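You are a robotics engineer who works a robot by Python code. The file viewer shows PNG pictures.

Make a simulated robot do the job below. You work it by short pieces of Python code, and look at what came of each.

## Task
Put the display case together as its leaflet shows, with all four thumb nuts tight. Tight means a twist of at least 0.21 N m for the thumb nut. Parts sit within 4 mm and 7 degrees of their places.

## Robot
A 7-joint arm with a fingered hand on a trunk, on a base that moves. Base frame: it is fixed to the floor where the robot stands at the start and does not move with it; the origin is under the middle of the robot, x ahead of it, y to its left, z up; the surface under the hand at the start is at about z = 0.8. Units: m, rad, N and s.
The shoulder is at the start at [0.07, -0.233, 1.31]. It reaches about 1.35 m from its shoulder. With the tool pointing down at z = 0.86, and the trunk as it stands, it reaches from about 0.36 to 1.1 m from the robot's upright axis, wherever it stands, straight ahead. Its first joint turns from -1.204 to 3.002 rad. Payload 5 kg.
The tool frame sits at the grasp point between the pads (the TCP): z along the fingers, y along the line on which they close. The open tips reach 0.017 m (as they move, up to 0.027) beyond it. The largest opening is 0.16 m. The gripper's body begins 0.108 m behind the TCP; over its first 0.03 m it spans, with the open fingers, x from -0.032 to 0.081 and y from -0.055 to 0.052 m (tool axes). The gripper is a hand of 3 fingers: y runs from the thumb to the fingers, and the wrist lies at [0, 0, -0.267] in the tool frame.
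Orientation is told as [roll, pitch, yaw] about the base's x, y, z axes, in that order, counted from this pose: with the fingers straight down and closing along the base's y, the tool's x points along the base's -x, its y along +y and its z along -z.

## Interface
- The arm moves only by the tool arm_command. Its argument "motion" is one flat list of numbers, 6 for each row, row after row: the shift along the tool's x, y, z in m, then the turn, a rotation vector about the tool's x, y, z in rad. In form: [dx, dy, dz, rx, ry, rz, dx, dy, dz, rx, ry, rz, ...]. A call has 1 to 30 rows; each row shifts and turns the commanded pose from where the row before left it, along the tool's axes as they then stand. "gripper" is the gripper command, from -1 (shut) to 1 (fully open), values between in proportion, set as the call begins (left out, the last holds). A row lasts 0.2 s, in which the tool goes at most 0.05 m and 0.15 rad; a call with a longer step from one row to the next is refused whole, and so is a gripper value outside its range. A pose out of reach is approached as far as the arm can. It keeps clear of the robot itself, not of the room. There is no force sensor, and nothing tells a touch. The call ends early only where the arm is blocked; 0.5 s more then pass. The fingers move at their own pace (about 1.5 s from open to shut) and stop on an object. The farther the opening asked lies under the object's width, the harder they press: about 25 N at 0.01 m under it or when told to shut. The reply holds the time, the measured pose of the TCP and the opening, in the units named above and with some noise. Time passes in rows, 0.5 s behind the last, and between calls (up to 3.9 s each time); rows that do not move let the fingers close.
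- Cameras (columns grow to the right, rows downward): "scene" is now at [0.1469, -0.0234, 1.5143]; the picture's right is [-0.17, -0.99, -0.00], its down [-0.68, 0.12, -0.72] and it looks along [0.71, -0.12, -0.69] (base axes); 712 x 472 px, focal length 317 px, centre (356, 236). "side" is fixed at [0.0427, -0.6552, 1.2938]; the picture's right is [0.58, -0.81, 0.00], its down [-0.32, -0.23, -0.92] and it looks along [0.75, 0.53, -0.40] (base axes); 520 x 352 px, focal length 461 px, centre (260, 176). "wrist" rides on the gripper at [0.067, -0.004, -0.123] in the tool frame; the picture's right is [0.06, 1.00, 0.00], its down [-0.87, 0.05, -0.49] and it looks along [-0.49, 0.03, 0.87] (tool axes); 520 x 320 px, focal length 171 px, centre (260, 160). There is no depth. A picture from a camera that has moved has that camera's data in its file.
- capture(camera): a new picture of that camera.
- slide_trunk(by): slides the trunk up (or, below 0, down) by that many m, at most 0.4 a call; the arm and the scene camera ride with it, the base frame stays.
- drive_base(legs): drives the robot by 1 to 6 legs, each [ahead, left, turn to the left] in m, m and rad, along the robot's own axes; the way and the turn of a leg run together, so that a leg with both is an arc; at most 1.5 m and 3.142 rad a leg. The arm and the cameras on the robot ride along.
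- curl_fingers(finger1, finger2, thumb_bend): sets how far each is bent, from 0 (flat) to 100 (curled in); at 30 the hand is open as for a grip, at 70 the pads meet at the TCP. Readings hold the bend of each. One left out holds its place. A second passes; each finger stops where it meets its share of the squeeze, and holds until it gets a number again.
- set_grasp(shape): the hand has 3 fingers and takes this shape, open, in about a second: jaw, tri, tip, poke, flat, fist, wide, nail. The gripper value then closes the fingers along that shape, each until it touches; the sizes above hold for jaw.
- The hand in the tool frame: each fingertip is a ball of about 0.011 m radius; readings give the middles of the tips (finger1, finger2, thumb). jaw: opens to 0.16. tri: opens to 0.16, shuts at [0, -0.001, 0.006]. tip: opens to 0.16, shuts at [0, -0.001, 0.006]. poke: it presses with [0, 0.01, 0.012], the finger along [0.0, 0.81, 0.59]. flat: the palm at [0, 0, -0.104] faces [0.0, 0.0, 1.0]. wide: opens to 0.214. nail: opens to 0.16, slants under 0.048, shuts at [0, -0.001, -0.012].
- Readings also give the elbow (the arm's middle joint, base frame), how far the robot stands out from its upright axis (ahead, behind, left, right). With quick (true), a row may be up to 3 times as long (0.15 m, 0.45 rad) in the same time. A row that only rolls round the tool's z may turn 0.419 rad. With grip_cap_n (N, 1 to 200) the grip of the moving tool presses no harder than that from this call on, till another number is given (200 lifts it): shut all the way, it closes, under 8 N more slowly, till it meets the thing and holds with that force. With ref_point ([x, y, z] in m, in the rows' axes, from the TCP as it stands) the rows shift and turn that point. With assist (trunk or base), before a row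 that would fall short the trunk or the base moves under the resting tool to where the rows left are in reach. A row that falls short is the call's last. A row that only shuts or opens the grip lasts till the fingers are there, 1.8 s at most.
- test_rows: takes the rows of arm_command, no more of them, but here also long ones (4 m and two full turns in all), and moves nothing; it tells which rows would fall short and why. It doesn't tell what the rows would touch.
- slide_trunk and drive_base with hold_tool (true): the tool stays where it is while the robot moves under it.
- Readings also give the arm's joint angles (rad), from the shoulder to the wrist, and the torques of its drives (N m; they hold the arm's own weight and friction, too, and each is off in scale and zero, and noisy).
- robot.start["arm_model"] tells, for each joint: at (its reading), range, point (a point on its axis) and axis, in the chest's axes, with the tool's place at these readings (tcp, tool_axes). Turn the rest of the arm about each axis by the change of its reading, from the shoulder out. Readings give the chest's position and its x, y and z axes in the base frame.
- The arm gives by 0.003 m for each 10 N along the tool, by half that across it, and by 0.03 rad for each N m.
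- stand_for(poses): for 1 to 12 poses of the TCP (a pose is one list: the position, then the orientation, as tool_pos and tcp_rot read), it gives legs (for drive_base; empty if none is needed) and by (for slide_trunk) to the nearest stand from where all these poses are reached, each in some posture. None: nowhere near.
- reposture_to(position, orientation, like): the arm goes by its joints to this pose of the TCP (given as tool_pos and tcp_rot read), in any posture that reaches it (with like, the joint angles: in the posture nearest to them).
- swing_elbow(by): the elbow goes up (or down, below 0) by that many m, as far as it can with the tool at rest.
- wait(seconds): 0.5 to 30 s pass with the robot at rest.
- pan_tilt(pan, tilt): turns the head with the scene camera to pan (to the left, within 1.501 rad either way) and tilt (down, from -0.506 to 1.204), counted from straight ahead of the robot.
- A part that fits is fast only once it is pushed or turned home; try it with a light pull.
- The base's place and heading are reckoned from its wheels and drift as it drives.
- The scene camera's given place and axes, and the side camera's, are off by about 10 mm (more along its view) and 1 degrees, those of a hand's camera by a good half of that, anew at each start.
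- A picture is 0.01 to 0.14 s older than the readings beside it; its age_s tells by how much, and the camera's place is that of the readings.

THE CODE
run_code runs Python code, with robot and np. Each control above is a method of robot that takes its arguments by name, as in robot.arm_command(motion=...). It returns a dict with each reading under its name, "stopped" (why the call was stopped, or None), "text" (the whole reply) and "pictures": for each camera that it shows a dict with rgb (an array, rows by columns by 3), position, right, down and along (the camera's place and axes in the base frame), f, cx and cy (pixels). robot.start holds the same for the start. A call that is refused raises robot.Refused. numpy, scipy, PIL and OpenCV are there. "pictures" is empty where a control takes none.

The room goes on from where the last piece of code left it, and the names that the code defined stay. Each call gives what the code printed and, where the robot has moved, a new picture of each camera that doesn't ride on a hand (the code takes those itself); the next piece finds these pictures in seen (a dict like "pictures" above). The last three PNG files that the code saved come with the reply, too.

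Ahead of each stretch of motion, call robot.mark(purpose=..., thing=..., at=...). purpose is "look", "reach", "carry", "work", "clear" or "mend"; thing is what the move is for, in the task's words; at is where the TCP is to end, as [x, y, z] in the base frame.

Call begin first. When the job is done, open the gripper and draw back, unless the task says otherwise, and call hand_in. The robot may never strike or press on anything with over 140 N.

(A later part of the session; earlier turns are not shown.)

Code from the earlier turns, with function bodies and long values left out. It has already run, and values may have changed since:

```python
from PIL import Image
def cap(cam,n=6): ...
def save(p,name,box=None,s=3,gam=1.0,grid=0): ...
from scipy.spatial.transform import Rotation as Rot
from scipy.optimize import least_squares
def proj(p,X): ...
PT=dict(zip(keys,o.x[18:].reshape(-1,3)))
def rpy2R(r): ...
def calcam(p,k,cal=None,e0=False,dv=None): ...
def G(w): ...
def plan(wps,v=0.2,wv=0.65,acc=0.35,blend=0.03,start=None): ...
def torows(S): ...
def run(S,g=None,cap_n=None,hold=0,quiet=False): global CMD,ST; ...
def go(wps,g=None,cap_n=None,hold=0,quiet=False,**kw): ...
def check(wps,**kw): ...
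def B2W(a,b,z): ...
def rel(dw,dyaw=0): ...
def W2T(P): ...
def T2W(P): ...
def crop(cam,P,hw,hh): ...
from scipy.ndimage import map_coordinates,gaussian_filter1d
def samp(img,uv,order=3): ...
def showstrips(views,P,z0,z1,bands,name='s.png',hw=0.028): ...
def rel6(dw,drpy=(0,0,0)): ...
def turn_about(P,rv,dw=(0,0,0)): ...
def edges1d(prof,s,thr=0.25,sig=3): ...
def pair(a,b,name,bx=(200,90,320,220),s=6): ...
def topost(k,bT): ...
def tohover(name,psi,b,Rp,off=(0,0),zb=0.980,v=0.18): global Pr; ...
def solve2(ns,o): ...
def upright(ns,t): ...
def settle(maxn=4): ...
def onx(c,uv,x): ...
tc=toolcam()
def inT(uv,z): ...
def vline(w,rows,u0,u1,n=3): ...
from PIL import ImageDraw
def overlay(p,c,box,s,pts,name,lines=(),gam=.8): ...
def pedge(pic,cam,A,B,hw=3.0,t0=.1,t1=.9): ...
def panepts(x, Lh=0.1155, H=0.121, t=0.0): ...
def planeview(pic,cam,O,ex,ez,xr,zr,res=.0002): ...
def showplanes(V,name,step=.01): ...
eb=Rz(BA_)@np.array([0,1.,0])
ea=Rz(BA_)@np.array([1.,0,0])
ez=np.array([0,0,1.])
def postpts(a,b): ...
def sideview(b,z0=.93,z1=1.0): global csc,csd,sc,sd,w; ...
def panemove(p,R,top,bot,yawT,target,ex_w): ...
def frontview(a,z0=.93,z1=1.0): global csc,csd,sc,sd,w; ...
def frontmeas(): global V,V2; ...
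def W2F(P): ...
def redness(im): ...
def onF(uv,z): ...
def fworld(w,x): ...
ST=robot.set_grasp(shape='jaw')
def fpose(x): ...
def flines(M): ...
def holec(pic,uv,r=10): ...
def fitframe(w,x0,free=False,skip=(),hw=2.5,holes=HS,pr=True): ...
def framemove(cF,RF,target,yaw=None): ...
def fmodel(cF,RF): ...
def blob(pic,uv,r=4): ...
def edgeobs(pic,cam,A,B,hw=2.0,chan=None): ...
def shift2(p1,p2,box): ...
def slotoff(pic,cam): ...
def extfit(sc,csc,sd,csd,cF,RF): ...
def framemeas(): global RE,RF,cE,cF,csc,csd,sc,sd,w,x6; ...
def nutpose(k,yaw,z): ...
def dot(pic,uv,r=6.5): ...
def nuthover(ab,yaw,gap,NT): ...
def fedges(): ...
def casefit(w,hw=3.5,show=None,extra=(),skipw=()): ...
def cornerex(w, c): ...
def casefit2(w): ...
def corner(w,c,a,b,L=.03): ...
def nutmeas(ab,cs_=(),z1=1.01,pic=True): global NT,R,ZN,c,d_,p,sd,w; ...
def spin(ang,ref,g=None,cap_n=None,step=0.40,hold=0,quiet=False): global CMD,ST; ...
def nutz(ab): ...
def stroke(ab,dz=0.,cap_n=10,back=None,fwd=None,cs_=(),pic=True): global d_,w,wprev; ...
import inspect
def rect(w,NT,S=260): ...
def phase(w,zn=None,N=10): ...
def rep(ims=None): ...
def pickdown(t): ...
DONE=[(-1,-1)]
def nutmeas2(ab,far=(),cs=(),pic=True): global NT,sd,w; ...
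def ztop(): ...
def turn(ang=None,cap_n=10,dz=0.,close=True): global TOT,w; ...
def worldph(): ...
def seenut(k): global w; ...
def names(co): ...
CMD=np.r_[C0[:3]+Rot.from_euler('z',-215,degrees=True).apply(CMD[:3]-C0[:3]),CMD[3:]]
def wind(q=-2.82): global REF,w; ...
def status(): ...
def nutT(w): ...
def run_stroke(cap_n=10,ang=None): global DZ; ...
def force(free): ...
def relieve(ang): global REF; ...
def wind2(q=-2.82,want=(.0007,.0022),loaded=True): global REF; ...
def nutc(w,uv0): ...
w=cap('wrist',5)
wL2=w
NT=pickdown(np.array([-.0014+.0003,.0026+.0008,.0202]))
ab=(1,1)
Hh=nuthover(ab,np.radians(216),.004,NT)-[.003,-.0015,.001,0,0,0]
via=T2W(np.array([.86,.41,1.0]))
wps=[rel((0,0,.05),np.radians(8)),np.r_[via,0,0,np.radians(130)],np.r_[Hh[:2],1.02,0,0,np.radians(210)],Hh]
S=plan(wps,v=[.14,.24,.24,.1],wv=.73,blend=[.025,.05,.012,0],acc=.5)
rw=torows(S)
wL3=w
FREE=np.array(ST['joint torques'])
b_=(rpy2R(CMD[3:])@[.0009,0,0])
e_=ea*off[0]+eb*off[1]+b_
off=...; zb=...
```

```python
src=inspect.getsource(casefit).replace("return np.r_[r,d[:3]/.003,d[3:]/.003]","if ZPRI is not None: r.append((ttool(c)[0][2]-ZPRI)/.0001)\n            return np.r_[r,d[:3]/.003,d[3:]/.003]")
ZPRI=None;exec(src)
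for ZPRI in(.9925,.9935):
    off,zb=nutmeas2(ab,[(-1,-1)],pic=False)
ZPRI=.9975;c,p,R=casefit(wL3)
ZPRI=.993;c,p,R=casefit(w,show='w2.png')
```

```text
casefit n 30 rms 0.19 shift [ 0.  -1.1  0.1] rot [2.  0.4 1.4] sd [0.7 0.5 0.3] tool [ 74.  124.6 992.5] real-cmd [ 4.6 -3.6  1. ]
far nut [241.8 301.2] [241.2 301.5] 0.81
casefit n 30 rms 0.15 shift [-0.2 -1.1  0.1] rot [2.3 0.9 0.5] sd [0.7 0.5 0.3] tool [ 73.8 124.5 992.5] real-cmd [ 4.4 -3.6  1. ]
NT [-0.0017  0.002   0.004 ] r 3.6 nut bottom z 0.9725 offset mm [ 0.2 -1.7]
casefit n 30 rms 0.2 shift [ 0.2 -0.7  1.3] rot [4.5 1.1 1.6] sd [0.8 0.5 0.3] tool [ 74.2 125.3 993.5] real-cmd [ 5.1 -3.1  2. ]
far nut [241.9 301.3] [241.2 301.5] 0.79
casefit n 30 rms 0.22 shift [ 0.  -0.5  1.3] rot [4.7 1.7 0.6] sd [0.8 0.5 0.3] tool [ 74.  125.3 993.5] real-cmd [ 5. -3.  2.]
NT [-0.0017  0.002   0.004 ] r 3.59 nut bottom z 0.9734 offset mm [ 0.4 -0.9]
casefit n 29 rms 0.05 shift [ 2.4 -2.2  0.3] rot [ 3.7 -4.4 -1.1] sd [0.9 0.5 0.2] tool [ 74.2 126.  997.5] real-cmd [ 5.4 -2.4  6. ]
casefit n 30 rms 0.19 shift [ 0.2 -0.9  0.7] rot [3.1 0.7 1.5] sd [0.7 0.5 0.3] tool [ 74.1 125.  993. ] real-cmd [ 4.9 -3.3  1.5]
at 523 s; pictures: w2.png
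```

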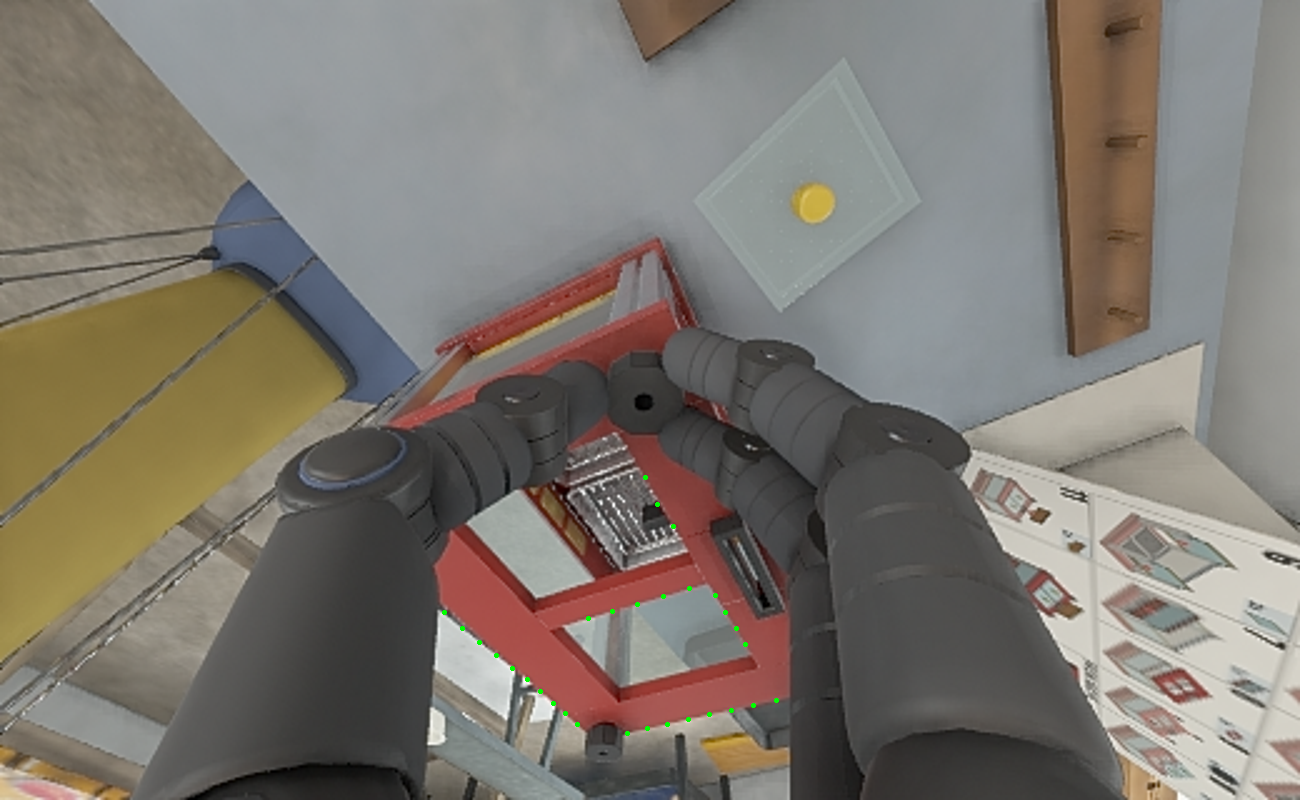

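```python
def dotz():
    sd=cap('side',6);showstrips([(sd,calcam(sd,'sd'))],B2W(ab[0]*.0747,ab[1]*.1246,0),.955,1.0,())
go([rel(-ea*.0003+eb*.0003-ez*.0045)],v=.015)
ZPRI=CMD[2]+.0015;off,zb=nutmeas2(ab,[],pic=True);F=force(FREE);print(F,ST['tool_pos'])
```

```text
t 523.8 pos [0.8138 0.076  0.9887] rpy [  -0.2    0.  -144. ] err mm [ 2.7 -1.8  1.7] mrad [-4.  0. -1.] w 0.0164 stop None
   q [ 2.12  0.44 -2.27  1.96 -0.98  0.3  -2.74] tq [53.49, -3.51, 11.39, -4.32, 0.52, 0.31, 0.05] chest z 1.3107
casefit n 28 rms 0.11 shift [ 0.  -1.6 -0.4] rot [-0.3 -2.  -3.2] sd [0.6 0.5 0.2] tool [ 73.  125.3 988.5] real-cmd [ 4.2 -2.9  1.5]
NT [-0.0019  0.0024  0.004 ] r 3.64 nut bottom z 0.9685 offset mm [-0.5 -1.3]
n [-0.5461 -0.8377  0.    ]
n [ 0.678 -0.735  0.   ]
[-0.9202  1.8166 -1.7629] [0.8138, 0.076, 0.9887]
at 524 s; pictures: scene, side, s.png, w.png
```

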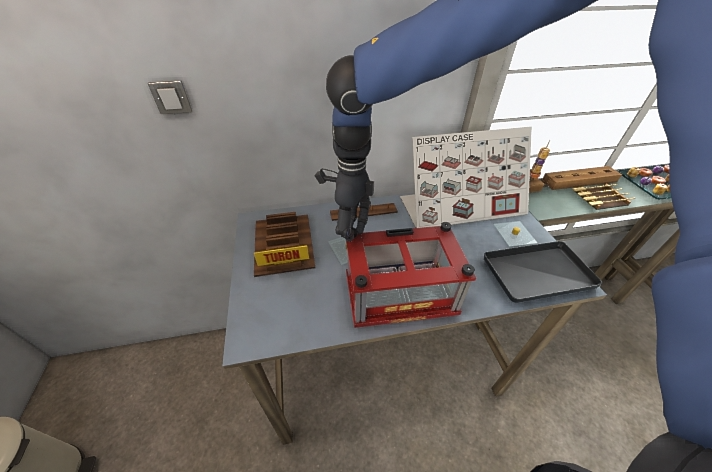

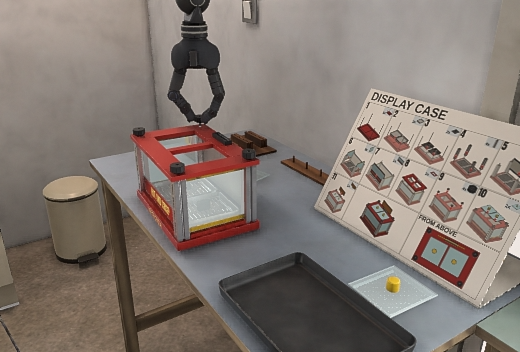

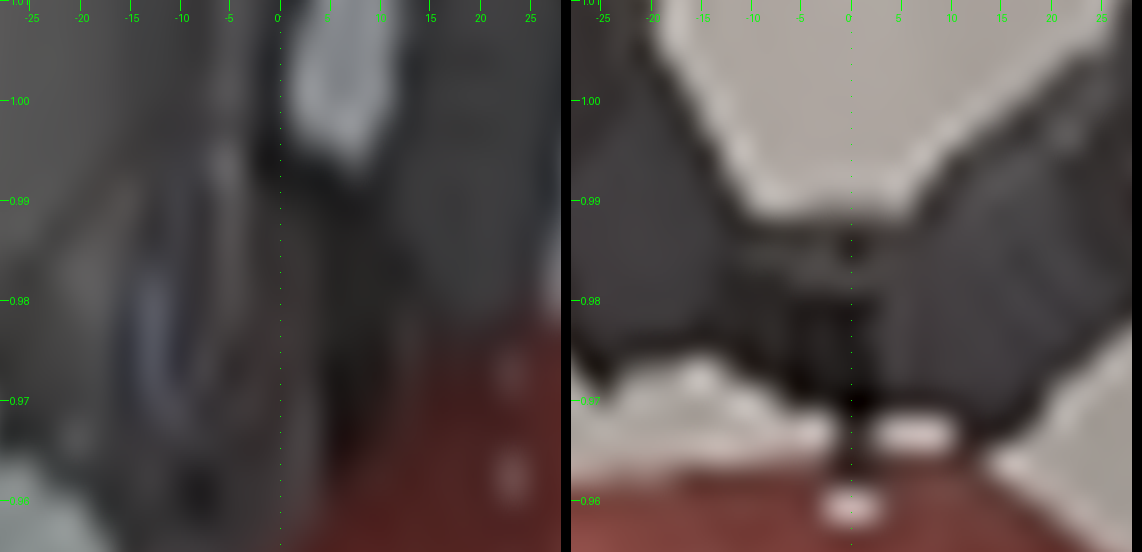

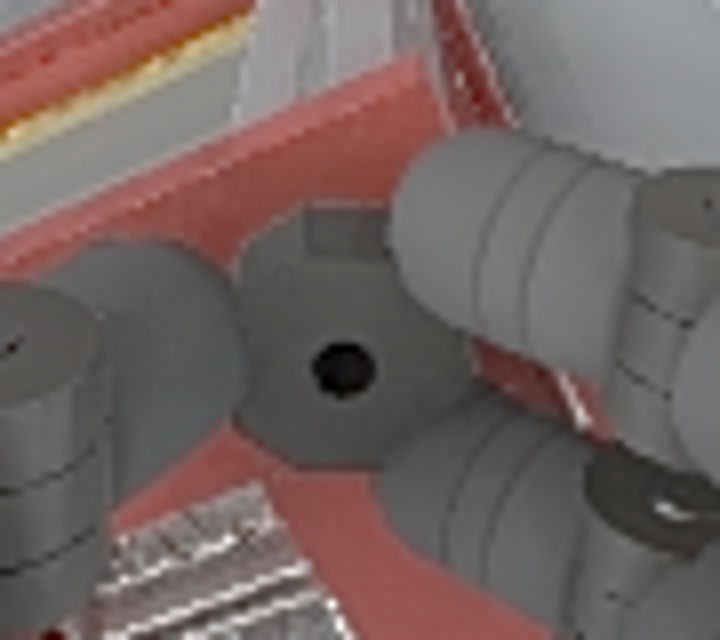

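```python
go([rel(ez*(.9818-CMD[2]))],v=.015)
ZPRI=.9845;off,zb=nutmeas2(ab,[],pic=True);Image.open('s.png').save('s1.png');F=force(FREE);print(F,ST['tool_pos'])
assert ST['tool_pos'][2]<.9865 and abs(F[2])<14
DZ=.0015;TOT=0.;IMS=[];ph=phase(w);print(ph);IMS.append(rect(w,ph[2]))
REF=np.array([NT[0]+.0009,NT[1],.01])
robot.mark(purpose='work',thing='back left thumb nut',at=[float(CMD[0]),float(CMD[1]),.981])
turn(2.82-ST['joint angles'][6],dz=.0014,close=False);print(force(FREE))
status()
```

```text
t 524.5 pos [0.8138 0.0776 0.9832] rpy [  -0.1    0.  -144.1] err mm [ 2.7 -0.2  1.4] mrad [-1.  0. -2.] w 0.0164 stop None
   q [ 2.12  0.44 -2.27  1.96 -0.98  0.29 -2.74] tq [53.56, -3.7, 11.09, -2.77, 0.06, 0.88, -0.02] chest z 1.3107
casefit n 28 rms 0.09 shift [ 1.4 -0.5  2.4] rot [ 5.3  0.2 -1.8] sd [0.5 0.4 0.2] tool [ 73.7 126.8 984.5] real-cmd [ 5.4 -1.9  2.7]
NT [-0.002   0.0026  0.004 ] r 3.55 nut bottom z 0.9645 offset mm [0.3 0. ]
n [-0.5462 -0.8377  0.    ]
n [ 0.678 -0.735  0.   ]
[-3.5418  1.8956 -0.7819] [0.8138, 0.0776, 0.9832]
(17.0, 0.054, array([-0.002 ,  0.0026,  0.004 ]), 0.0138)
528.4 TOT 5.56 q7 2.754 [54.62, -3.58, 13.25, -2.48, 0.25, 0.75, -0.11] [0.0171, 0.0184, -0.0186] nut [-0.0013  0.003   0.0024] ph (19.0, 0.06)
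[-3.0511  2.602   2.1216]
n [ 0.678 -0.735  0.   ]
case shift px [-0.1376  0.0977] [ 0.8094  0.0767  0.9804  0.      0.     -1.7881]
at 528 s; pictures: scene, side, s1.png, r.png, s.png
```

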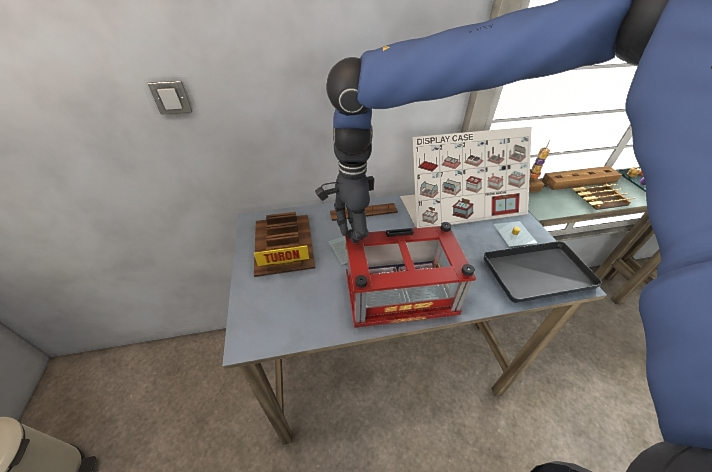

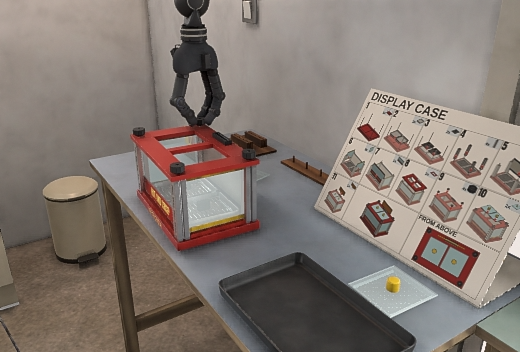

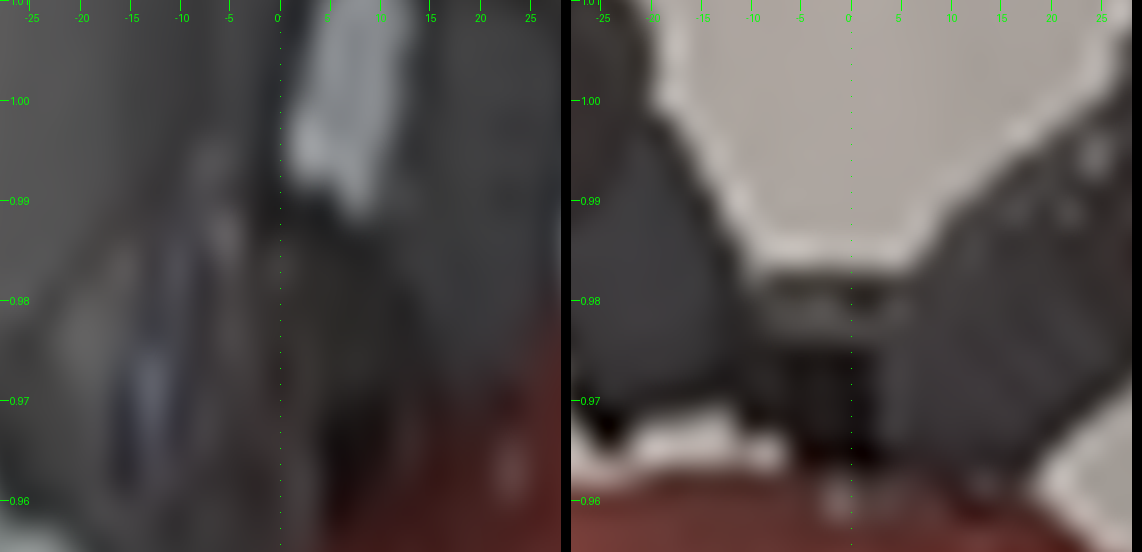

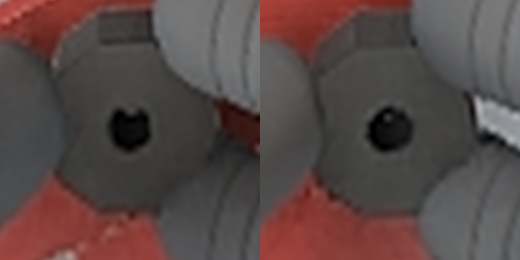

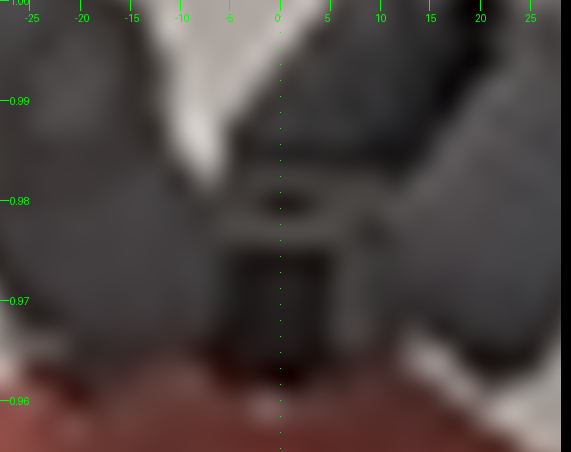

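```python
ZPRI=None
def run_stroke(cap_n=10,ang=None,dz=0.):
    global FREE
    n=wind(-2.84);FREE=.5*(FREE+np.r_[ST['joint torques'][:6],0]);print('z',ST['tool_pos'][2])
    assert abs(n[0])<.0035 and abs(n[1]-.002)<.0032
    turn(2.84-ST['joint angles'][6] if ang is None else ang,cap_n=cap_n,dz=dz);print('F',force(FREE).round(1),ST['tool_pos'][2])
    assert ST['joint torques'][6]<.25
run_stroke();run_stroke(dz=.0005)
status()
```

```text
533.3 open q7 -2.717 [54.63, -2.43, 9.11, -6.53, -0.13, -0.19, 0.01] nut [-0.0014  0.003   0.0024] ph (11.0, 0.153)
z 0.9816
538.0 TOT 11.12 q7 2.716 [57.73, -3.14, 15.12, -4.18, 0.86, -0.31, 0.08] [0.0187, 0.0205, -0.0189] nut [-0.0017  0.0034  0.0032] ph (15.0, 0.102)
F [1.  2.4 5.6] 0.981
542.7 open q7 -2.73 [54.06, -3.4, 10.04, -5.58, -0.17, -0.19, -0.07] nut [0.001  0.0023 0.0032] ph (7.0, 0.172)
z 0.9827
547.5 TOT 16.69 q7 2.724 [55.89, -3.89, 14.62, -2.95, 2.09, -0.29, -0.02] [0.0205, 0.0182, -0.0193] nut [-0.0002  0.0025  0.0036] ph (1.0, 0.069)
F [2.9 5.3 1.8] 0.9798
n [ 0.678 -0.735  0.   ]
case shift px [-0.1144  0.0718] [ 0.8113  0.0757  0.9799  0.      0.     -1.7651]
at 547 s; pictures: scene, side, r.png, s.png
```

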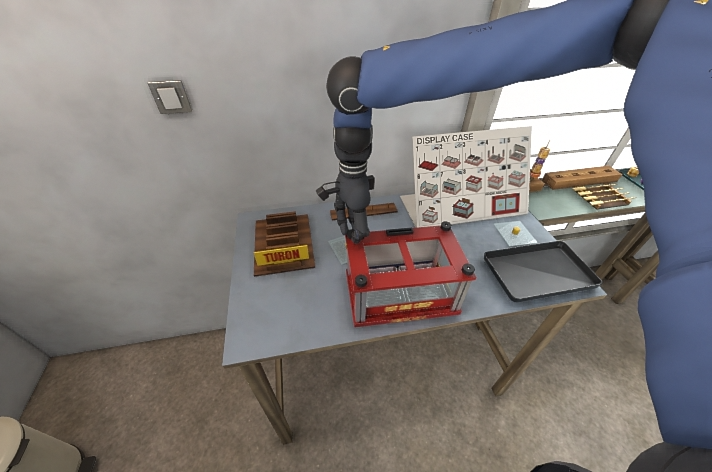

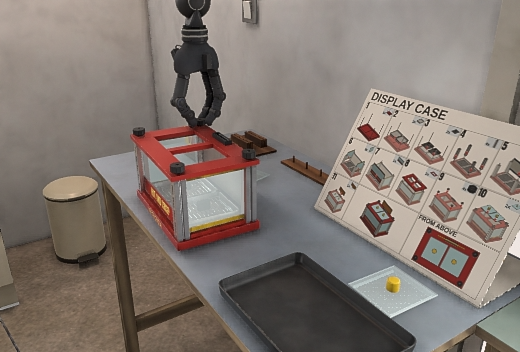

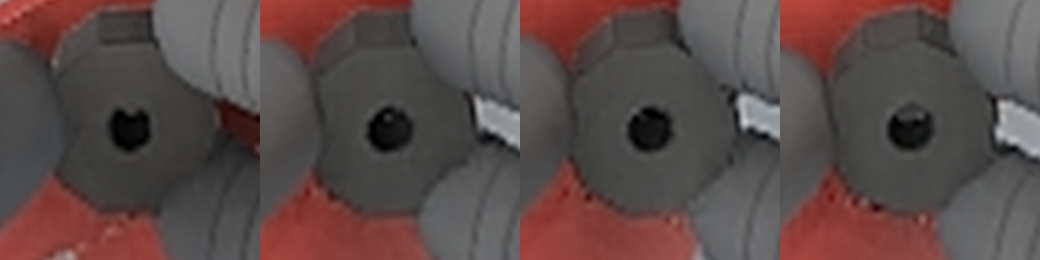

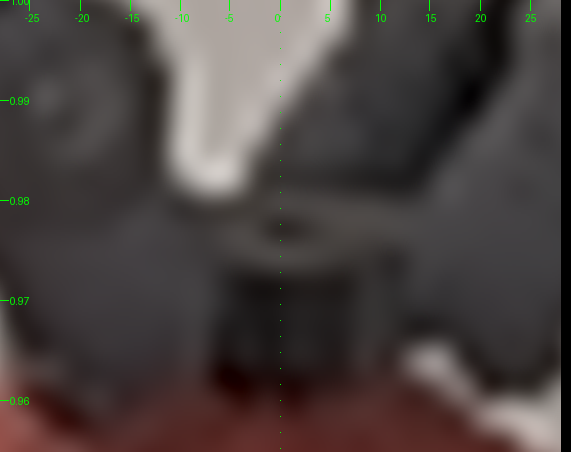

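```python
run_stroke()
run_stroke(cap_n=18,ang=4.0)
status()
```

```text
552.3 open q7 -2.705 [54.46, -2.86, 9.51, -6.7, -0.09, -0.17, -0.11] nut [-0.0013  0.0022  0.0036] ph (1.0, 0.138)
z 0.9819
556.7 TOT 22.23 q7 2.714 [59.09, -3.89, 15.18, -4.22, 0.85, 0.03, -0.12] [0.0184, 0.0204, -0.0197] nut [-0.0019  0.0027  0.0044] ph (35.0, 0.078)
F [0.2 3.2 7.9] 0.9806
562.1 open q7 -2.724 [54.24, -2.09, 9.42, -6.05, 0.06, -0.15, 0.1] nut [-0.0004  0.0026  0.0044] ph (27.0, 0.124)
z 0.982
565.8 TOT 26.23 q7 1.15 [56.54, -4.17, 13.81, -2.28, 0.03, 0.74, -0.03] [0.0177, 0.017, -0.0202] nut [-0.0012  0.0022  0.005 ] ph (20.0, 0.097)
F [-3.5  2.9  6.6] 0.981
n [ 0.678 -0.735  0.   ]
case shift px [-0.1288  0.091 ] [ 0.813   0.0734  0.9799  0.      0.     -0.1921]
at 566 s; pictures: scene, side, r.png, s.png
```

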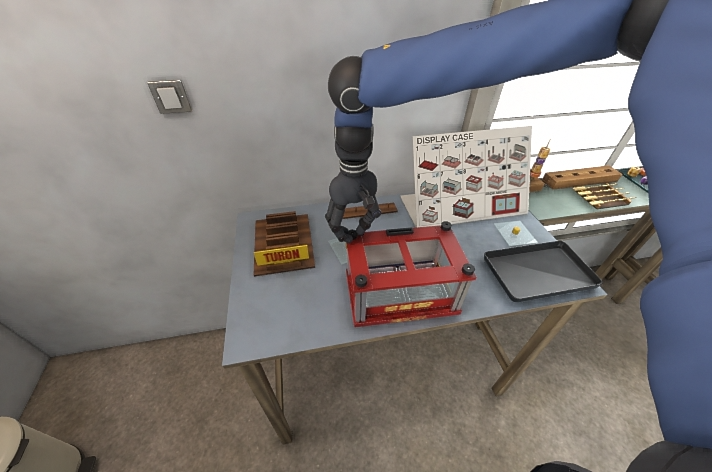

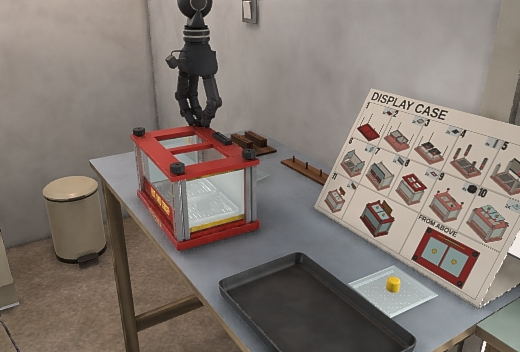

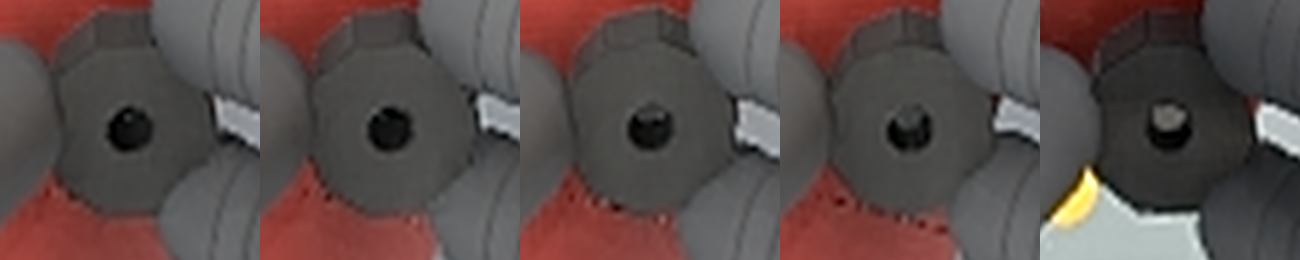

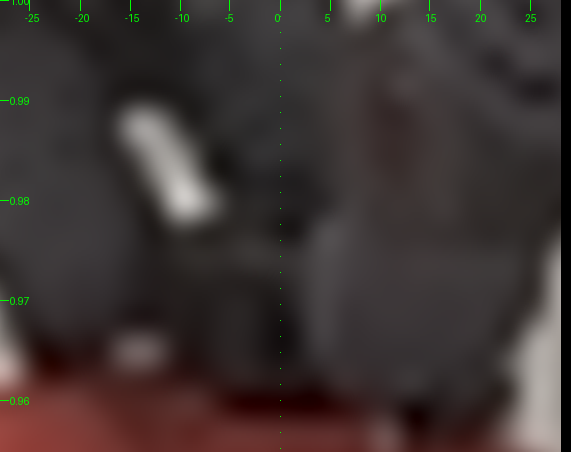

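```python
print('world',worldph())
turn(1.15,close=False);print('world',worldph())
if ST['joint torques'][6]<.38: turn(.42,close=False);print('world',worldph(),force(FREE).round(1))
status()
```

```text
world 31.3
566.9 TOT 27.38 q7 2.281 [58.18, -2.75, 14.86, -4.19, 1.21, -0.57, 0.23] [0.0176, 0.0175, -0.0202] nut [-0.0014  0.0016  0.0051] ph (17.0, 0.101)
world 21.7
568.3 TOT 27.8 q7 2.717 [58.8, -2.58, 13.7, -3.12, -0.25, 0.51, 0.35] [0.0176, 0.0182, -0.0188] nut [-0.0017  0.0025  0.0051] ph (9.0, 0.06)
world 1.3 [-3.2  1.5  8.7]
n [ 0.678 -0.735  0.   ]
case shift px [-0.1339  0.0818] [ 0.8104  0.0761  0.9799  0.      0.     -1.7621]
at 568 s; pictures: scene, side, r.png, s.png
```

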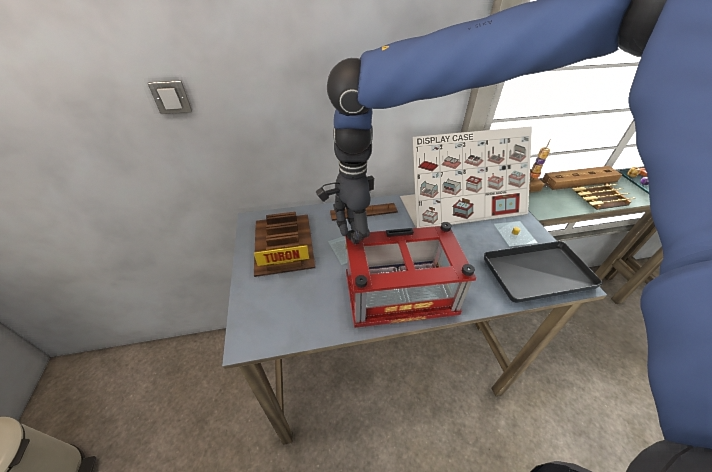

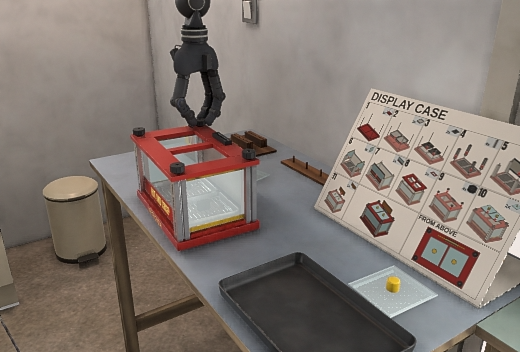

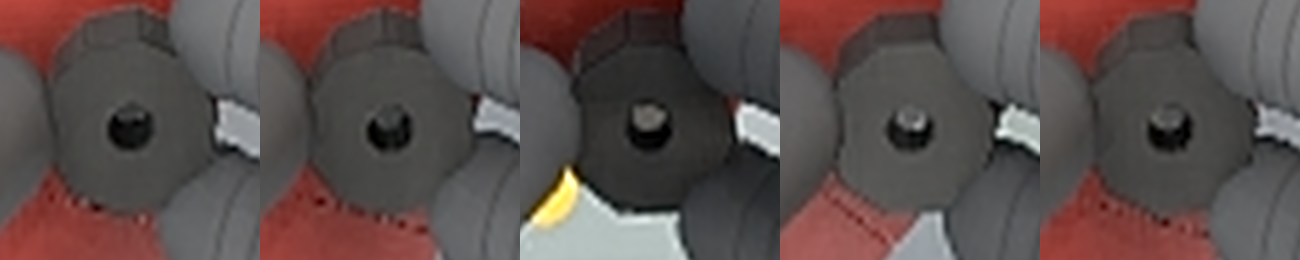

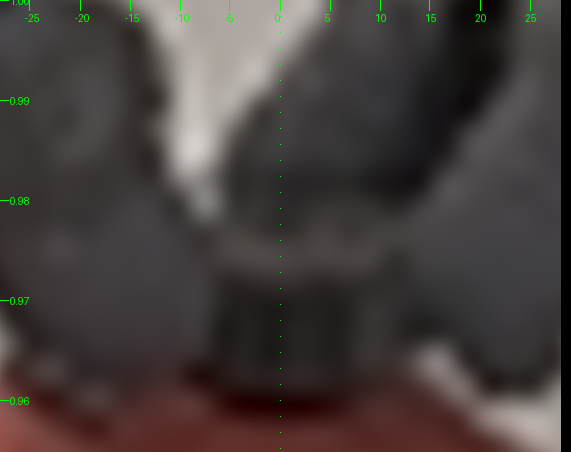

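```python
room=ST["joints allow a turn about the tool's z of"];print(room)
a_=min(.16,room[0]-.03)
print(robot.test_rows(motion=[0,0,0,0,0,float(a_)])['text'].split('\n')[0])
if a_>.08:
    spin(a_,REF,cap_n=21,quiet=True);w=cap('wrist',6);print(ST['t'],ST['joint angles'],ST['joint torques'],ST['fingertips'],'world',worldph())
```

```text
[0.349, -5.76]
every row is in reach
568.9 [1.929, 0.543, -1.997, 1.943, -1.243, 0.194, 2.876] [57.31, -2.89, 13.75, -2.62, -0.13, 0.46, 0.28] [[0.0148, 0.018, 0.006], [-0.0151, 0.0182, 0.0069], [0.0, -0.0188, 0.0036]] world 5.5
at 569 s; pictures: scene, side
```

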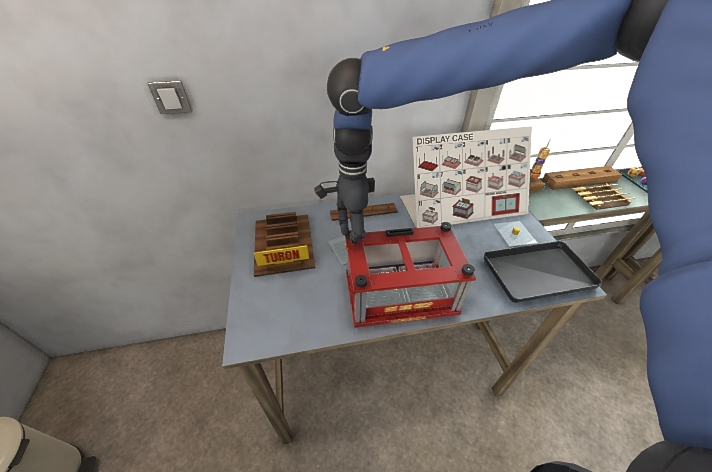

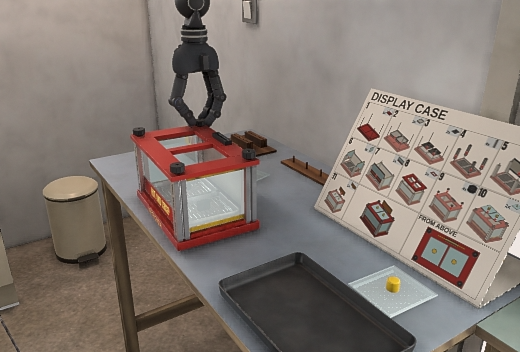

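```python
DONE.append((1,1))
def topview(pic,c,ctr,ang,z,half=.07,S=700,gam=1.,lo=None,hi=None):
    g=(np.arange(S)+.5)/S*2*half-half;U,Vv=np.meshgrid(g,g);e1=np.array([np.cos(ang),np.sin(ang),0]);e2=np.array([-np.sin(ang),np.cos(ang),0])
    Pw=np.r_[ctr[:2],z]-Vv[...,None]*e1-U[...,None]*e2;a=samp(pic['rgb'],proj(c,Pw),3)
    lo=np.percentile(a,1) if lo is None else lo;hi=np.percentile(a,99.5) if hi is None else hi
    im=Image.fromarray((255*((a-lo)/(hi-lo)).clip(0,1)**gam).astype(np.uint8));dr=ImageDraw.Draw(im)
    for m in range(-int(half*100)*10,int(half*100)*10+1,10):
        x=(half-m/1000)/(2*half)*S;dr.line([x,0,x,7],fill=(0,255,0));dr.text((x-8,8),str(m),fill=(0,255,0));dr.line([0,x,7,x],fill=(0,255,0));dr.text((9,x-5),str(m),fill=(0,255,0))
    return im
ims=[topview(k_,calcam(k_,'w'),PT['kL'],np.radians(-8),.807,lo=90,hi=200) for k_ in(wL3,wL2)]
Image.fromarray(np.concatenate([np.array(i_) for i_ in ims],1)).save('t.png')
sd=cap('side',8);save(sd,'sd.png',(335,250,450,330),9,1.)
save(sd,'sd2.png',(405,190,520,300),9,1.)
```

```text
at 569 s; pictures: t.png, sd.png, sd2.png
```

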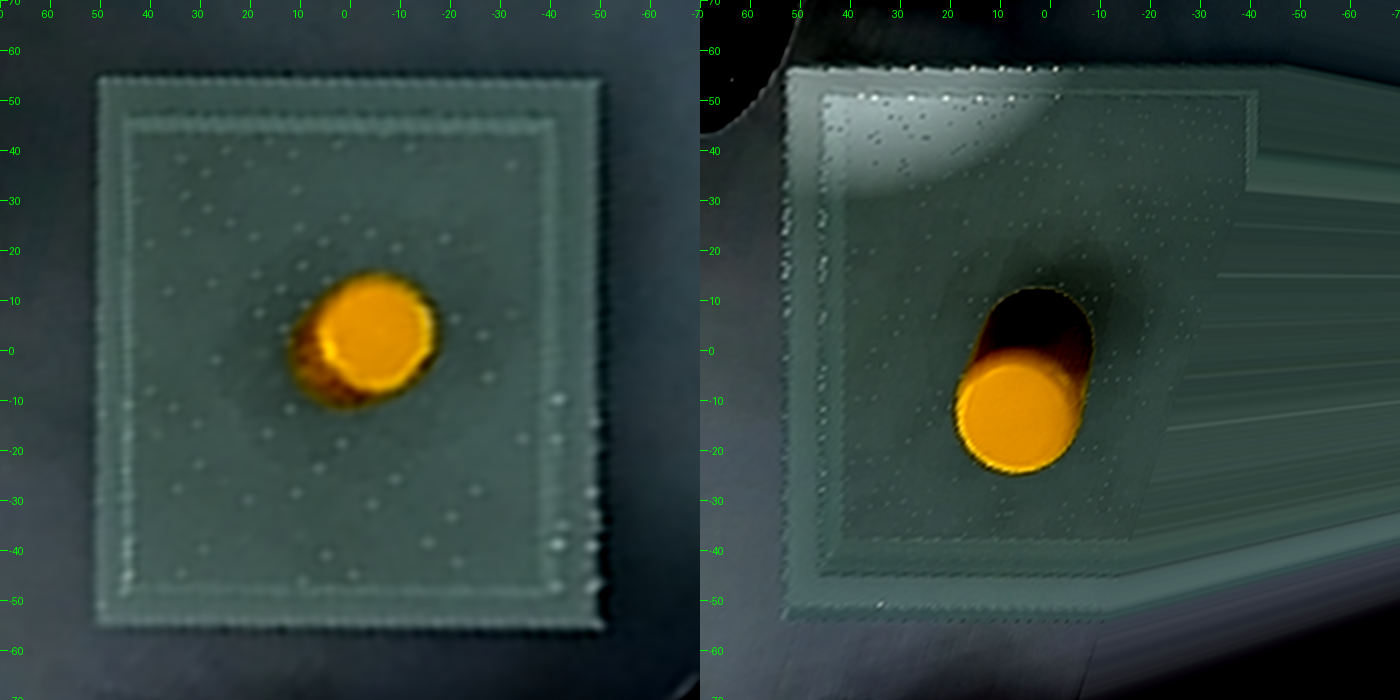

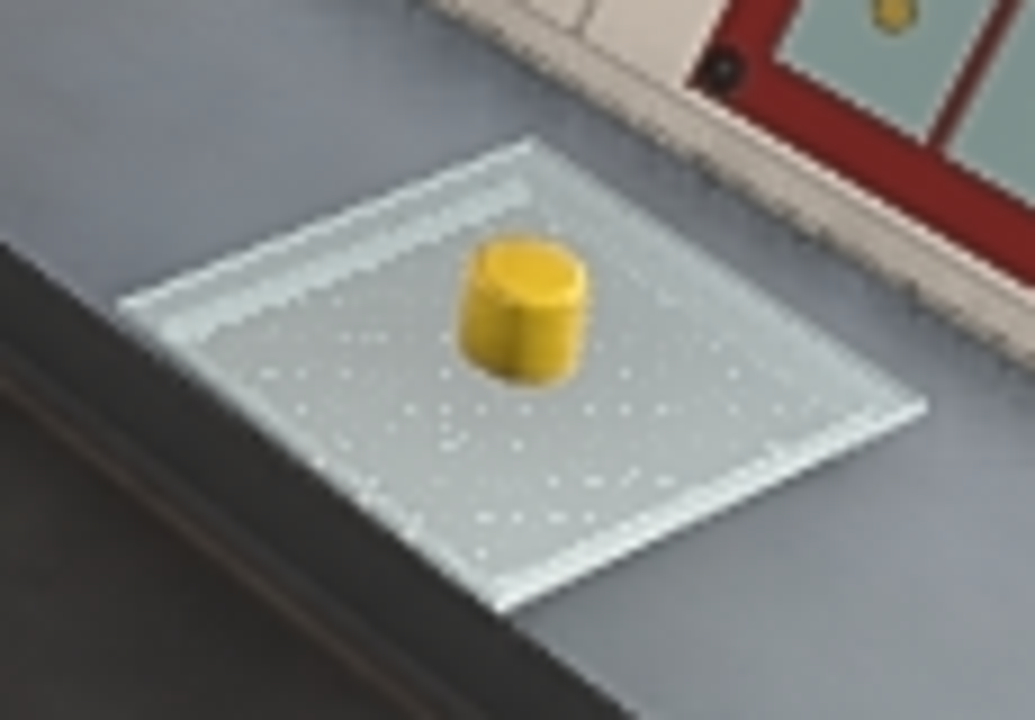

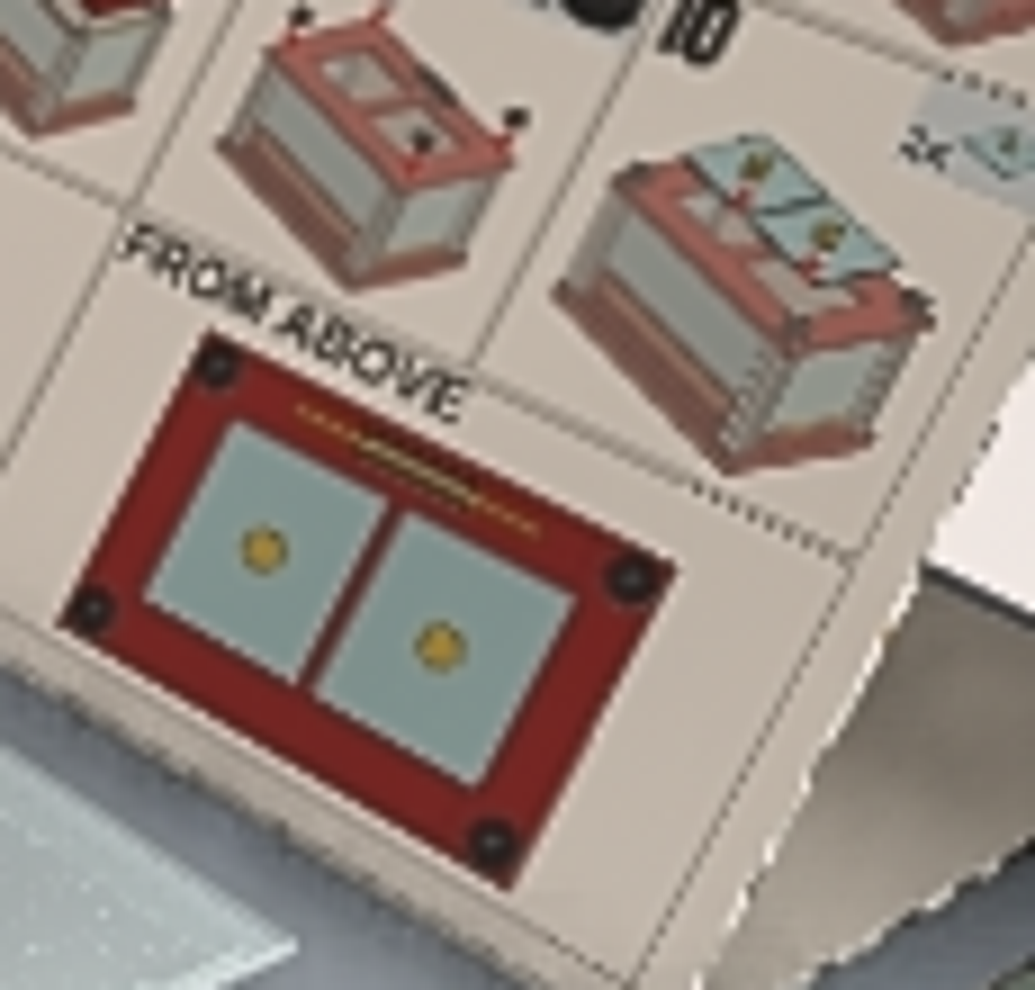

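```python
robot.mark(purpose='clear',thing='back left thumb nut',at=[float(CMD[0]),float(CMD[1]),1.01])
run(np.array([CMD]),g=G(.034),hold=1,quiet=True);w=cap('wrist',5);print('world',worldph(),np.degrees(CMD[5]))
KT=np.array([0,.0035,0])
def knobpose(P,yaw,z): return np.r_[(P-rpy2R([0,0,yaw])@KT)[:2]-[.0015,0],z,0,0,yaw]
YL=np.radians(81.65);H=knobpose(PT['kL'],YL,.85)
wps=[rel((0,0,.035)),(H[0],H[1],1.01,np.radians(20)),H]
check(wps)
S=plan(wps,v=[.12,.22,.2],wv=.73,blend=[.015,.07,0],acc=.45);rw=torows(S);print(len(rw),np.linalg.norm(rw[:,3:],axis=1).max())
print(np.array([np.r_[W2T(s[:3]),np.degrees(s[5])] for s in S]).round(3)[::2])
robot.mark(purpose='reach',thing='left lid',at=[float(x) for x in np.r_[H[:2],.828]])
run(S)
w=cap('wrist',6);save(w,'w.png',None,2,.8)
```

```text
world 9.0 -110.12757698846453
35 rows; every row is in reach
29 0.13271233914943015
[[   0.723    0.373    0.98  -110.128]
 [   0.725    0.373    1.014 -108.802]
 [   0.738    0.372    1.014  -94.137]
 [   0.752    0.37     1.014  -78.93 ]
 [   0.766    0.369    1.013  -63.722]
 [   0.78     0.367    1.013  -48.514]
 [   0.794    0.366    1.012  -33.307]
 [   0.808    0.364    1.011  -18.099]
 [   0.822    0.363    1.011   -2.891]
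 [   0.836    0.362    1.009   12.279]
 [   0.843    0.361    0.991   26.817]
 [   0.843    0.361    0.956   40.701]
 [   0.843    0.361    0.92    54.526]
 [   0.843    0.361    0.885   68.351]
 [   0.843    0.361    0.854   79.969]]
t 576.4 pos [0.9174 0.0212 0.8517] rpy [-0.1  0.2 81.6] err mm [0.6 1.  1.7] mrad [-2.  3. -1.] w 0.0357 stop None
   q [ 1.8   0.41 -2.18  1.59 -1.06  0.2  -0.66] tq [63.4, -1.19, 12.64, -4.45, 0.11, -0.14, -0.02] chest z 1.3114
at 576 s; pictures: scene, side, w.png
```

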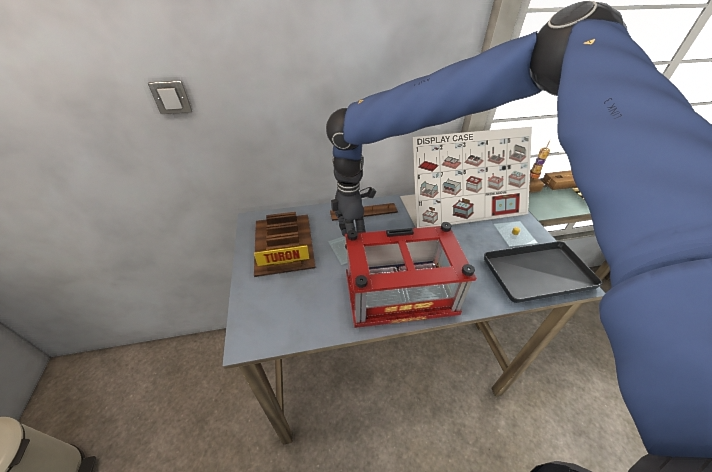

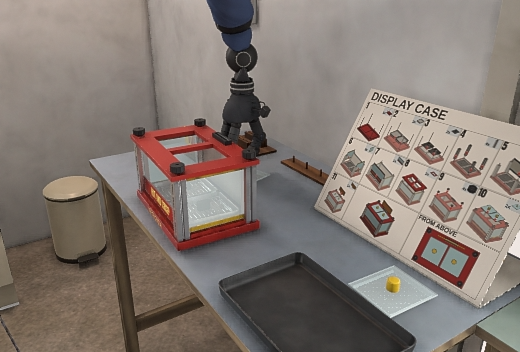

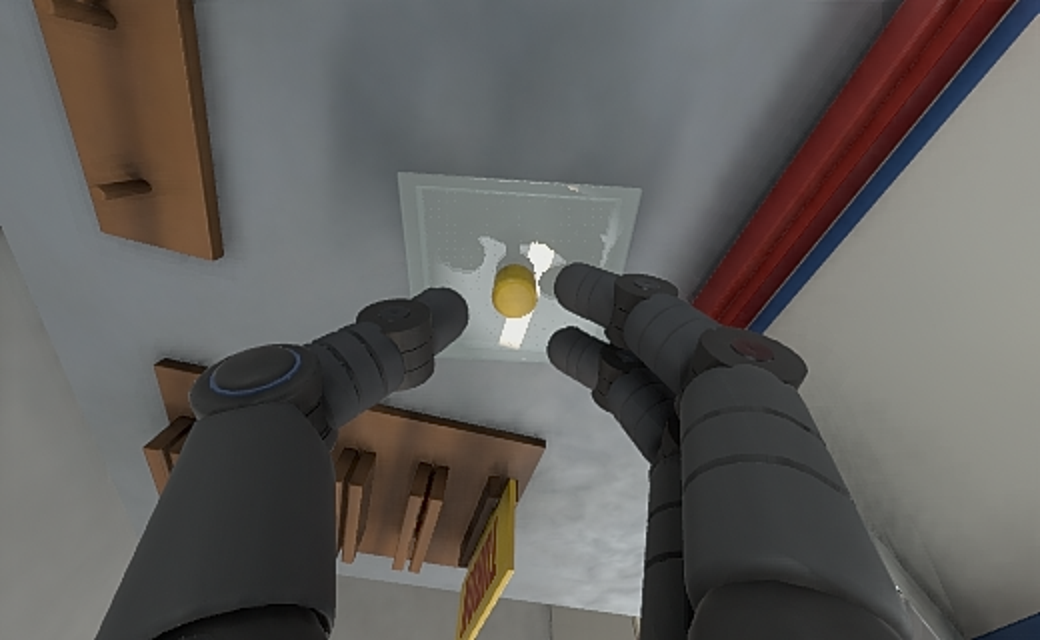

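```python
LX,LY=.050,.0545   # half sizes across and along tool y
def fingermask(w):
    return FMASK
def lidfit(w,x0,hw=3.,show='t.png',pri=(.02,.02),zs=.003):
    """plate top in the tool frame: x,y,z,rx,ry,rz"""
    x=np.array(x0,float);x00=x.copy();g=w['rgb'].mean(-1)
    def Pt(x,q): return x[:3]+Rot.from_rotvec(x[3:]).apply(q)
    segs=[]
    for s in(-1,1):
        for t0 in np.arange(-.9,.85,.15): segs+=[(np.array([s*LX,t0*LY,0]),np.array([s*LX,(t0+.15)*LY,0]),np.array([-s,0,0.])),(np.array([t0*LX,s*LY,0]),np.array([(t0+.15)*LX,s*LY,0]),np.array([0,-s,0.]))]
    for it in range(3):
        obs=[];h=hw if it==0 else 1.5
        for A,B,ins in segs:
            a=proj(tc,Pt(x,A));b=proj(tc,Pt(x,B));dd=(b-a)/np.linalg.norm(b-a);n=np.array([-dd[1],dd[0]])
            if (proj(tc,Pt(x,A+ins*.002))-a)@n<0:n=-n
            s=np.arange(-h-1.5,h+1.5,.05);uv=a+(b-a)*np.linspace(0,1,10)[:,None,None]+s[None,:,None]*n
            if FMASK[uv[...,1].astype(int).clip(0,319),uv[...,0].astype(int).clip(0,519)].any(): continue
            im=samp(w['rgb'],uv,1).mean(0);gr=gaussian_filter1d(im[:,1]+.5*im[:,2]-.5*im[:,0],10,order=1)*(np.abs(s)<h)
            if gr.max()<.12: continue
            obs.append((A,B,(a+b)/2+s[gr.argmax()]*n))
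        def res(x):
            r=[]
            for A,B,uv in obs:
                a=proj(tc,Pt(x,A));b=proj(tc,Pt(x,B));dd=(b-a)/np.linalg.norm(b-a);r.append((uv-a)@np.array([-dd[1],dd[0]])/.3)
            return np.r_[r,(x[2]-x00[2])/zs,(x[3:5]-x00[3:5])/np.array(pri)]
        o=least_squares(res,x,x_scale=[.001]*3+[.01]*3,loss='soft_l1');x=o.x
    print('lid n',len(obs),'rms',np.sqrt(np.median((o.fun[:-3]*.3)**2)).round(2),'mm',(x[:3]*1e3).round(1),'mrad',(x[3:]*1e3).round(0),'sd',(np.sqrt(np.diag(np.linalg.inv(o.jac.T@o.jac)))*1e3).round(1))
    if show:
        box=(160,70,360,230);save(w,show,box,5,1.);im=Image.open(show).convert('RGB');dr=ImageDraw.Draw(im)
        for A,B,uv in obs: u=(uv-box[:2])*5;dr.ellipse([u[0]-2,u[1]-2,u[0]+2,u[1]+2],fill=(0,255,0))
        u=(proj(tc,Pt(x,np.array([[.0105*np.cos(a),.0105*np.sin(a),-.02] for a in np.linspace(0,6.3,30)])))-box[:2])*5;dr.line([tuple(k) for k in u],fill=(255,0,0))
        for sx in(-1,1):
            for sy in(-1,1): u=(proj(tc,Pt(x,np.array([sx*LX,sy*LY,0])))-box[:2])*5;dr.ellipse([u[0]-3,u[1]-3,u[0]+3,u[1]+3],outline=(255,0,0))
        im.save(show)
    return x
def mkmask(inset=0):
    m=Image.new('L',(520,320),0);d=ImageDraw.Draw(m)
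    d.polygon([(236+inset,143),(236+inset,170),(218+inset,196),(172,225),(168,320),(50,320),(92,190),(110,170),(175,148),(208,141)],fill=1)
    d.polygon([(275-inset,130),(312,131),(340,137),(345,155),(404,175),(460,320),(318,320),(320,228),(295-inset,198),(271-inset,182)],fill=1)
    return np.array(m)>0
FMASK=mkmask()
xl=lidfit(w,[0,.0035,.0445,0,0,0],hw=4,pri=(.003,.003),zs=.001)
```

```text
lid n 26 rms 0.09 mm [-1.7  1.6 43.6] mrad [-0.  4.  0.] sd [0.1 0.1 0.3 3.  3.8 2.5]
at 576 s; pictures: t.png
```

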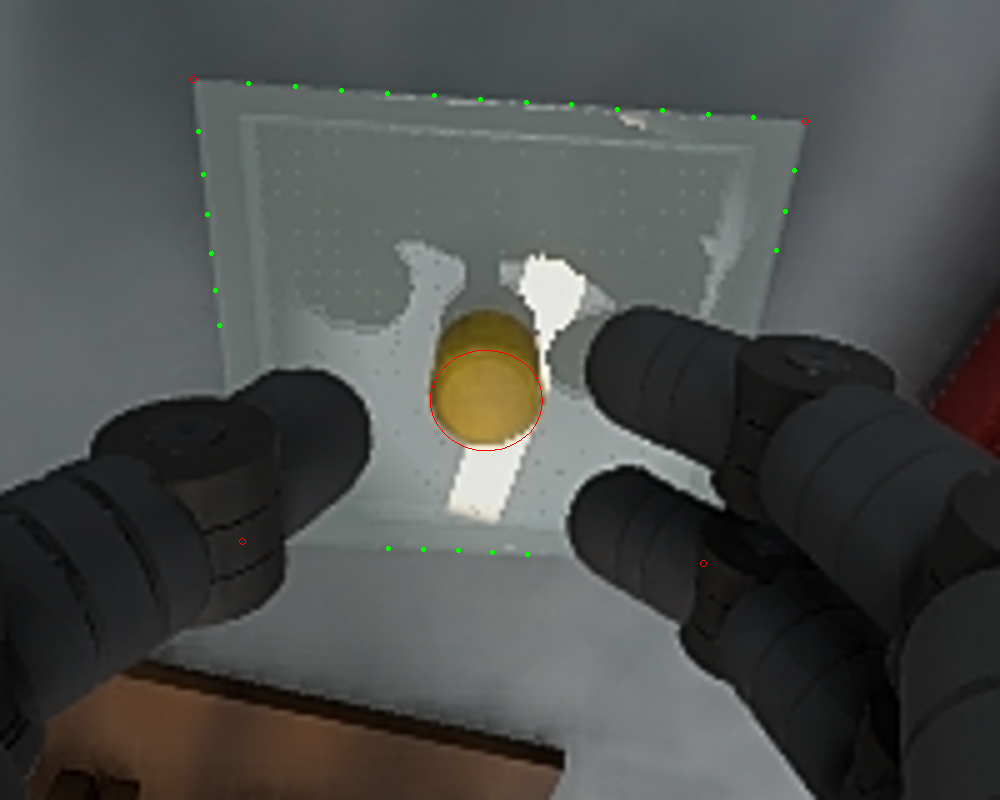

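```python
def knobdown(xl):
    global w
    d=rpy2R(CMD[3:])@np.array([xl[0]+.0009,xl[1]-.003,xl[2]-.0212])
    go([rel6(d-[.0008,0,0])],v=.07,quiet=True);w=cap('wrist',5);x1=lidfit(w,[-.001,.003,.0212,0,0,xl[5]],pri=(.003,.003),zs=.001);print(ST['joint torques'],CMD)
    assert abs(x1[0]+.0009)<.003 and abs(x1[1]-.003)<.004
    run(np.array([CMD]),g=-1,cap_n=10,hold=3);print(ST['fingertips'])
    w=cap('wrist',5);return lidfit(w,x1,pri=(.01,.01),zs=.001)
FMASK=mkmask(9)
xl=knobdown(xl)
```

```text
lid n 24 rms 0.09 mm [-1.4  2.8 20.4] mrad [ 0. 15. -0.] sd [0.1 0.1 0.2 3.  4.5 2.3]
[64.7, -0.2, 13.17, -3.36, 0.03, -0.25, -0.11] [0.9175 0.0208 0.8276 0.     0.     1.4251]
t 579.3 pos [0.919  0.0211 0.8289] rpy [-0.1  0.2 81.5] err mm [1.5 0.3 1.3] mrad [-2.  3. -2.] w 0.0115 stop None
   q [ 1.78  0.4  -2.18  1.57 -1.04  0.18 -0.66] tq [64.7, -0.73, 12.45, -3.5, -0.05, -0.19, -0.1] chest z 1.3113
[[0.015, 0.0147, 0.0069], [-0.0149, 0.0154, 0.0061], [0.0004, -0.0166, 0.004]]
lid n 24 rms 0.05 mm [-1.4  3.  20.5] mrad [ 2. 13.  1.] sd [0.1 0.2 0.2 9.7 3.9 2.8]
at 579 s; pictures: scene, side, t.png
```

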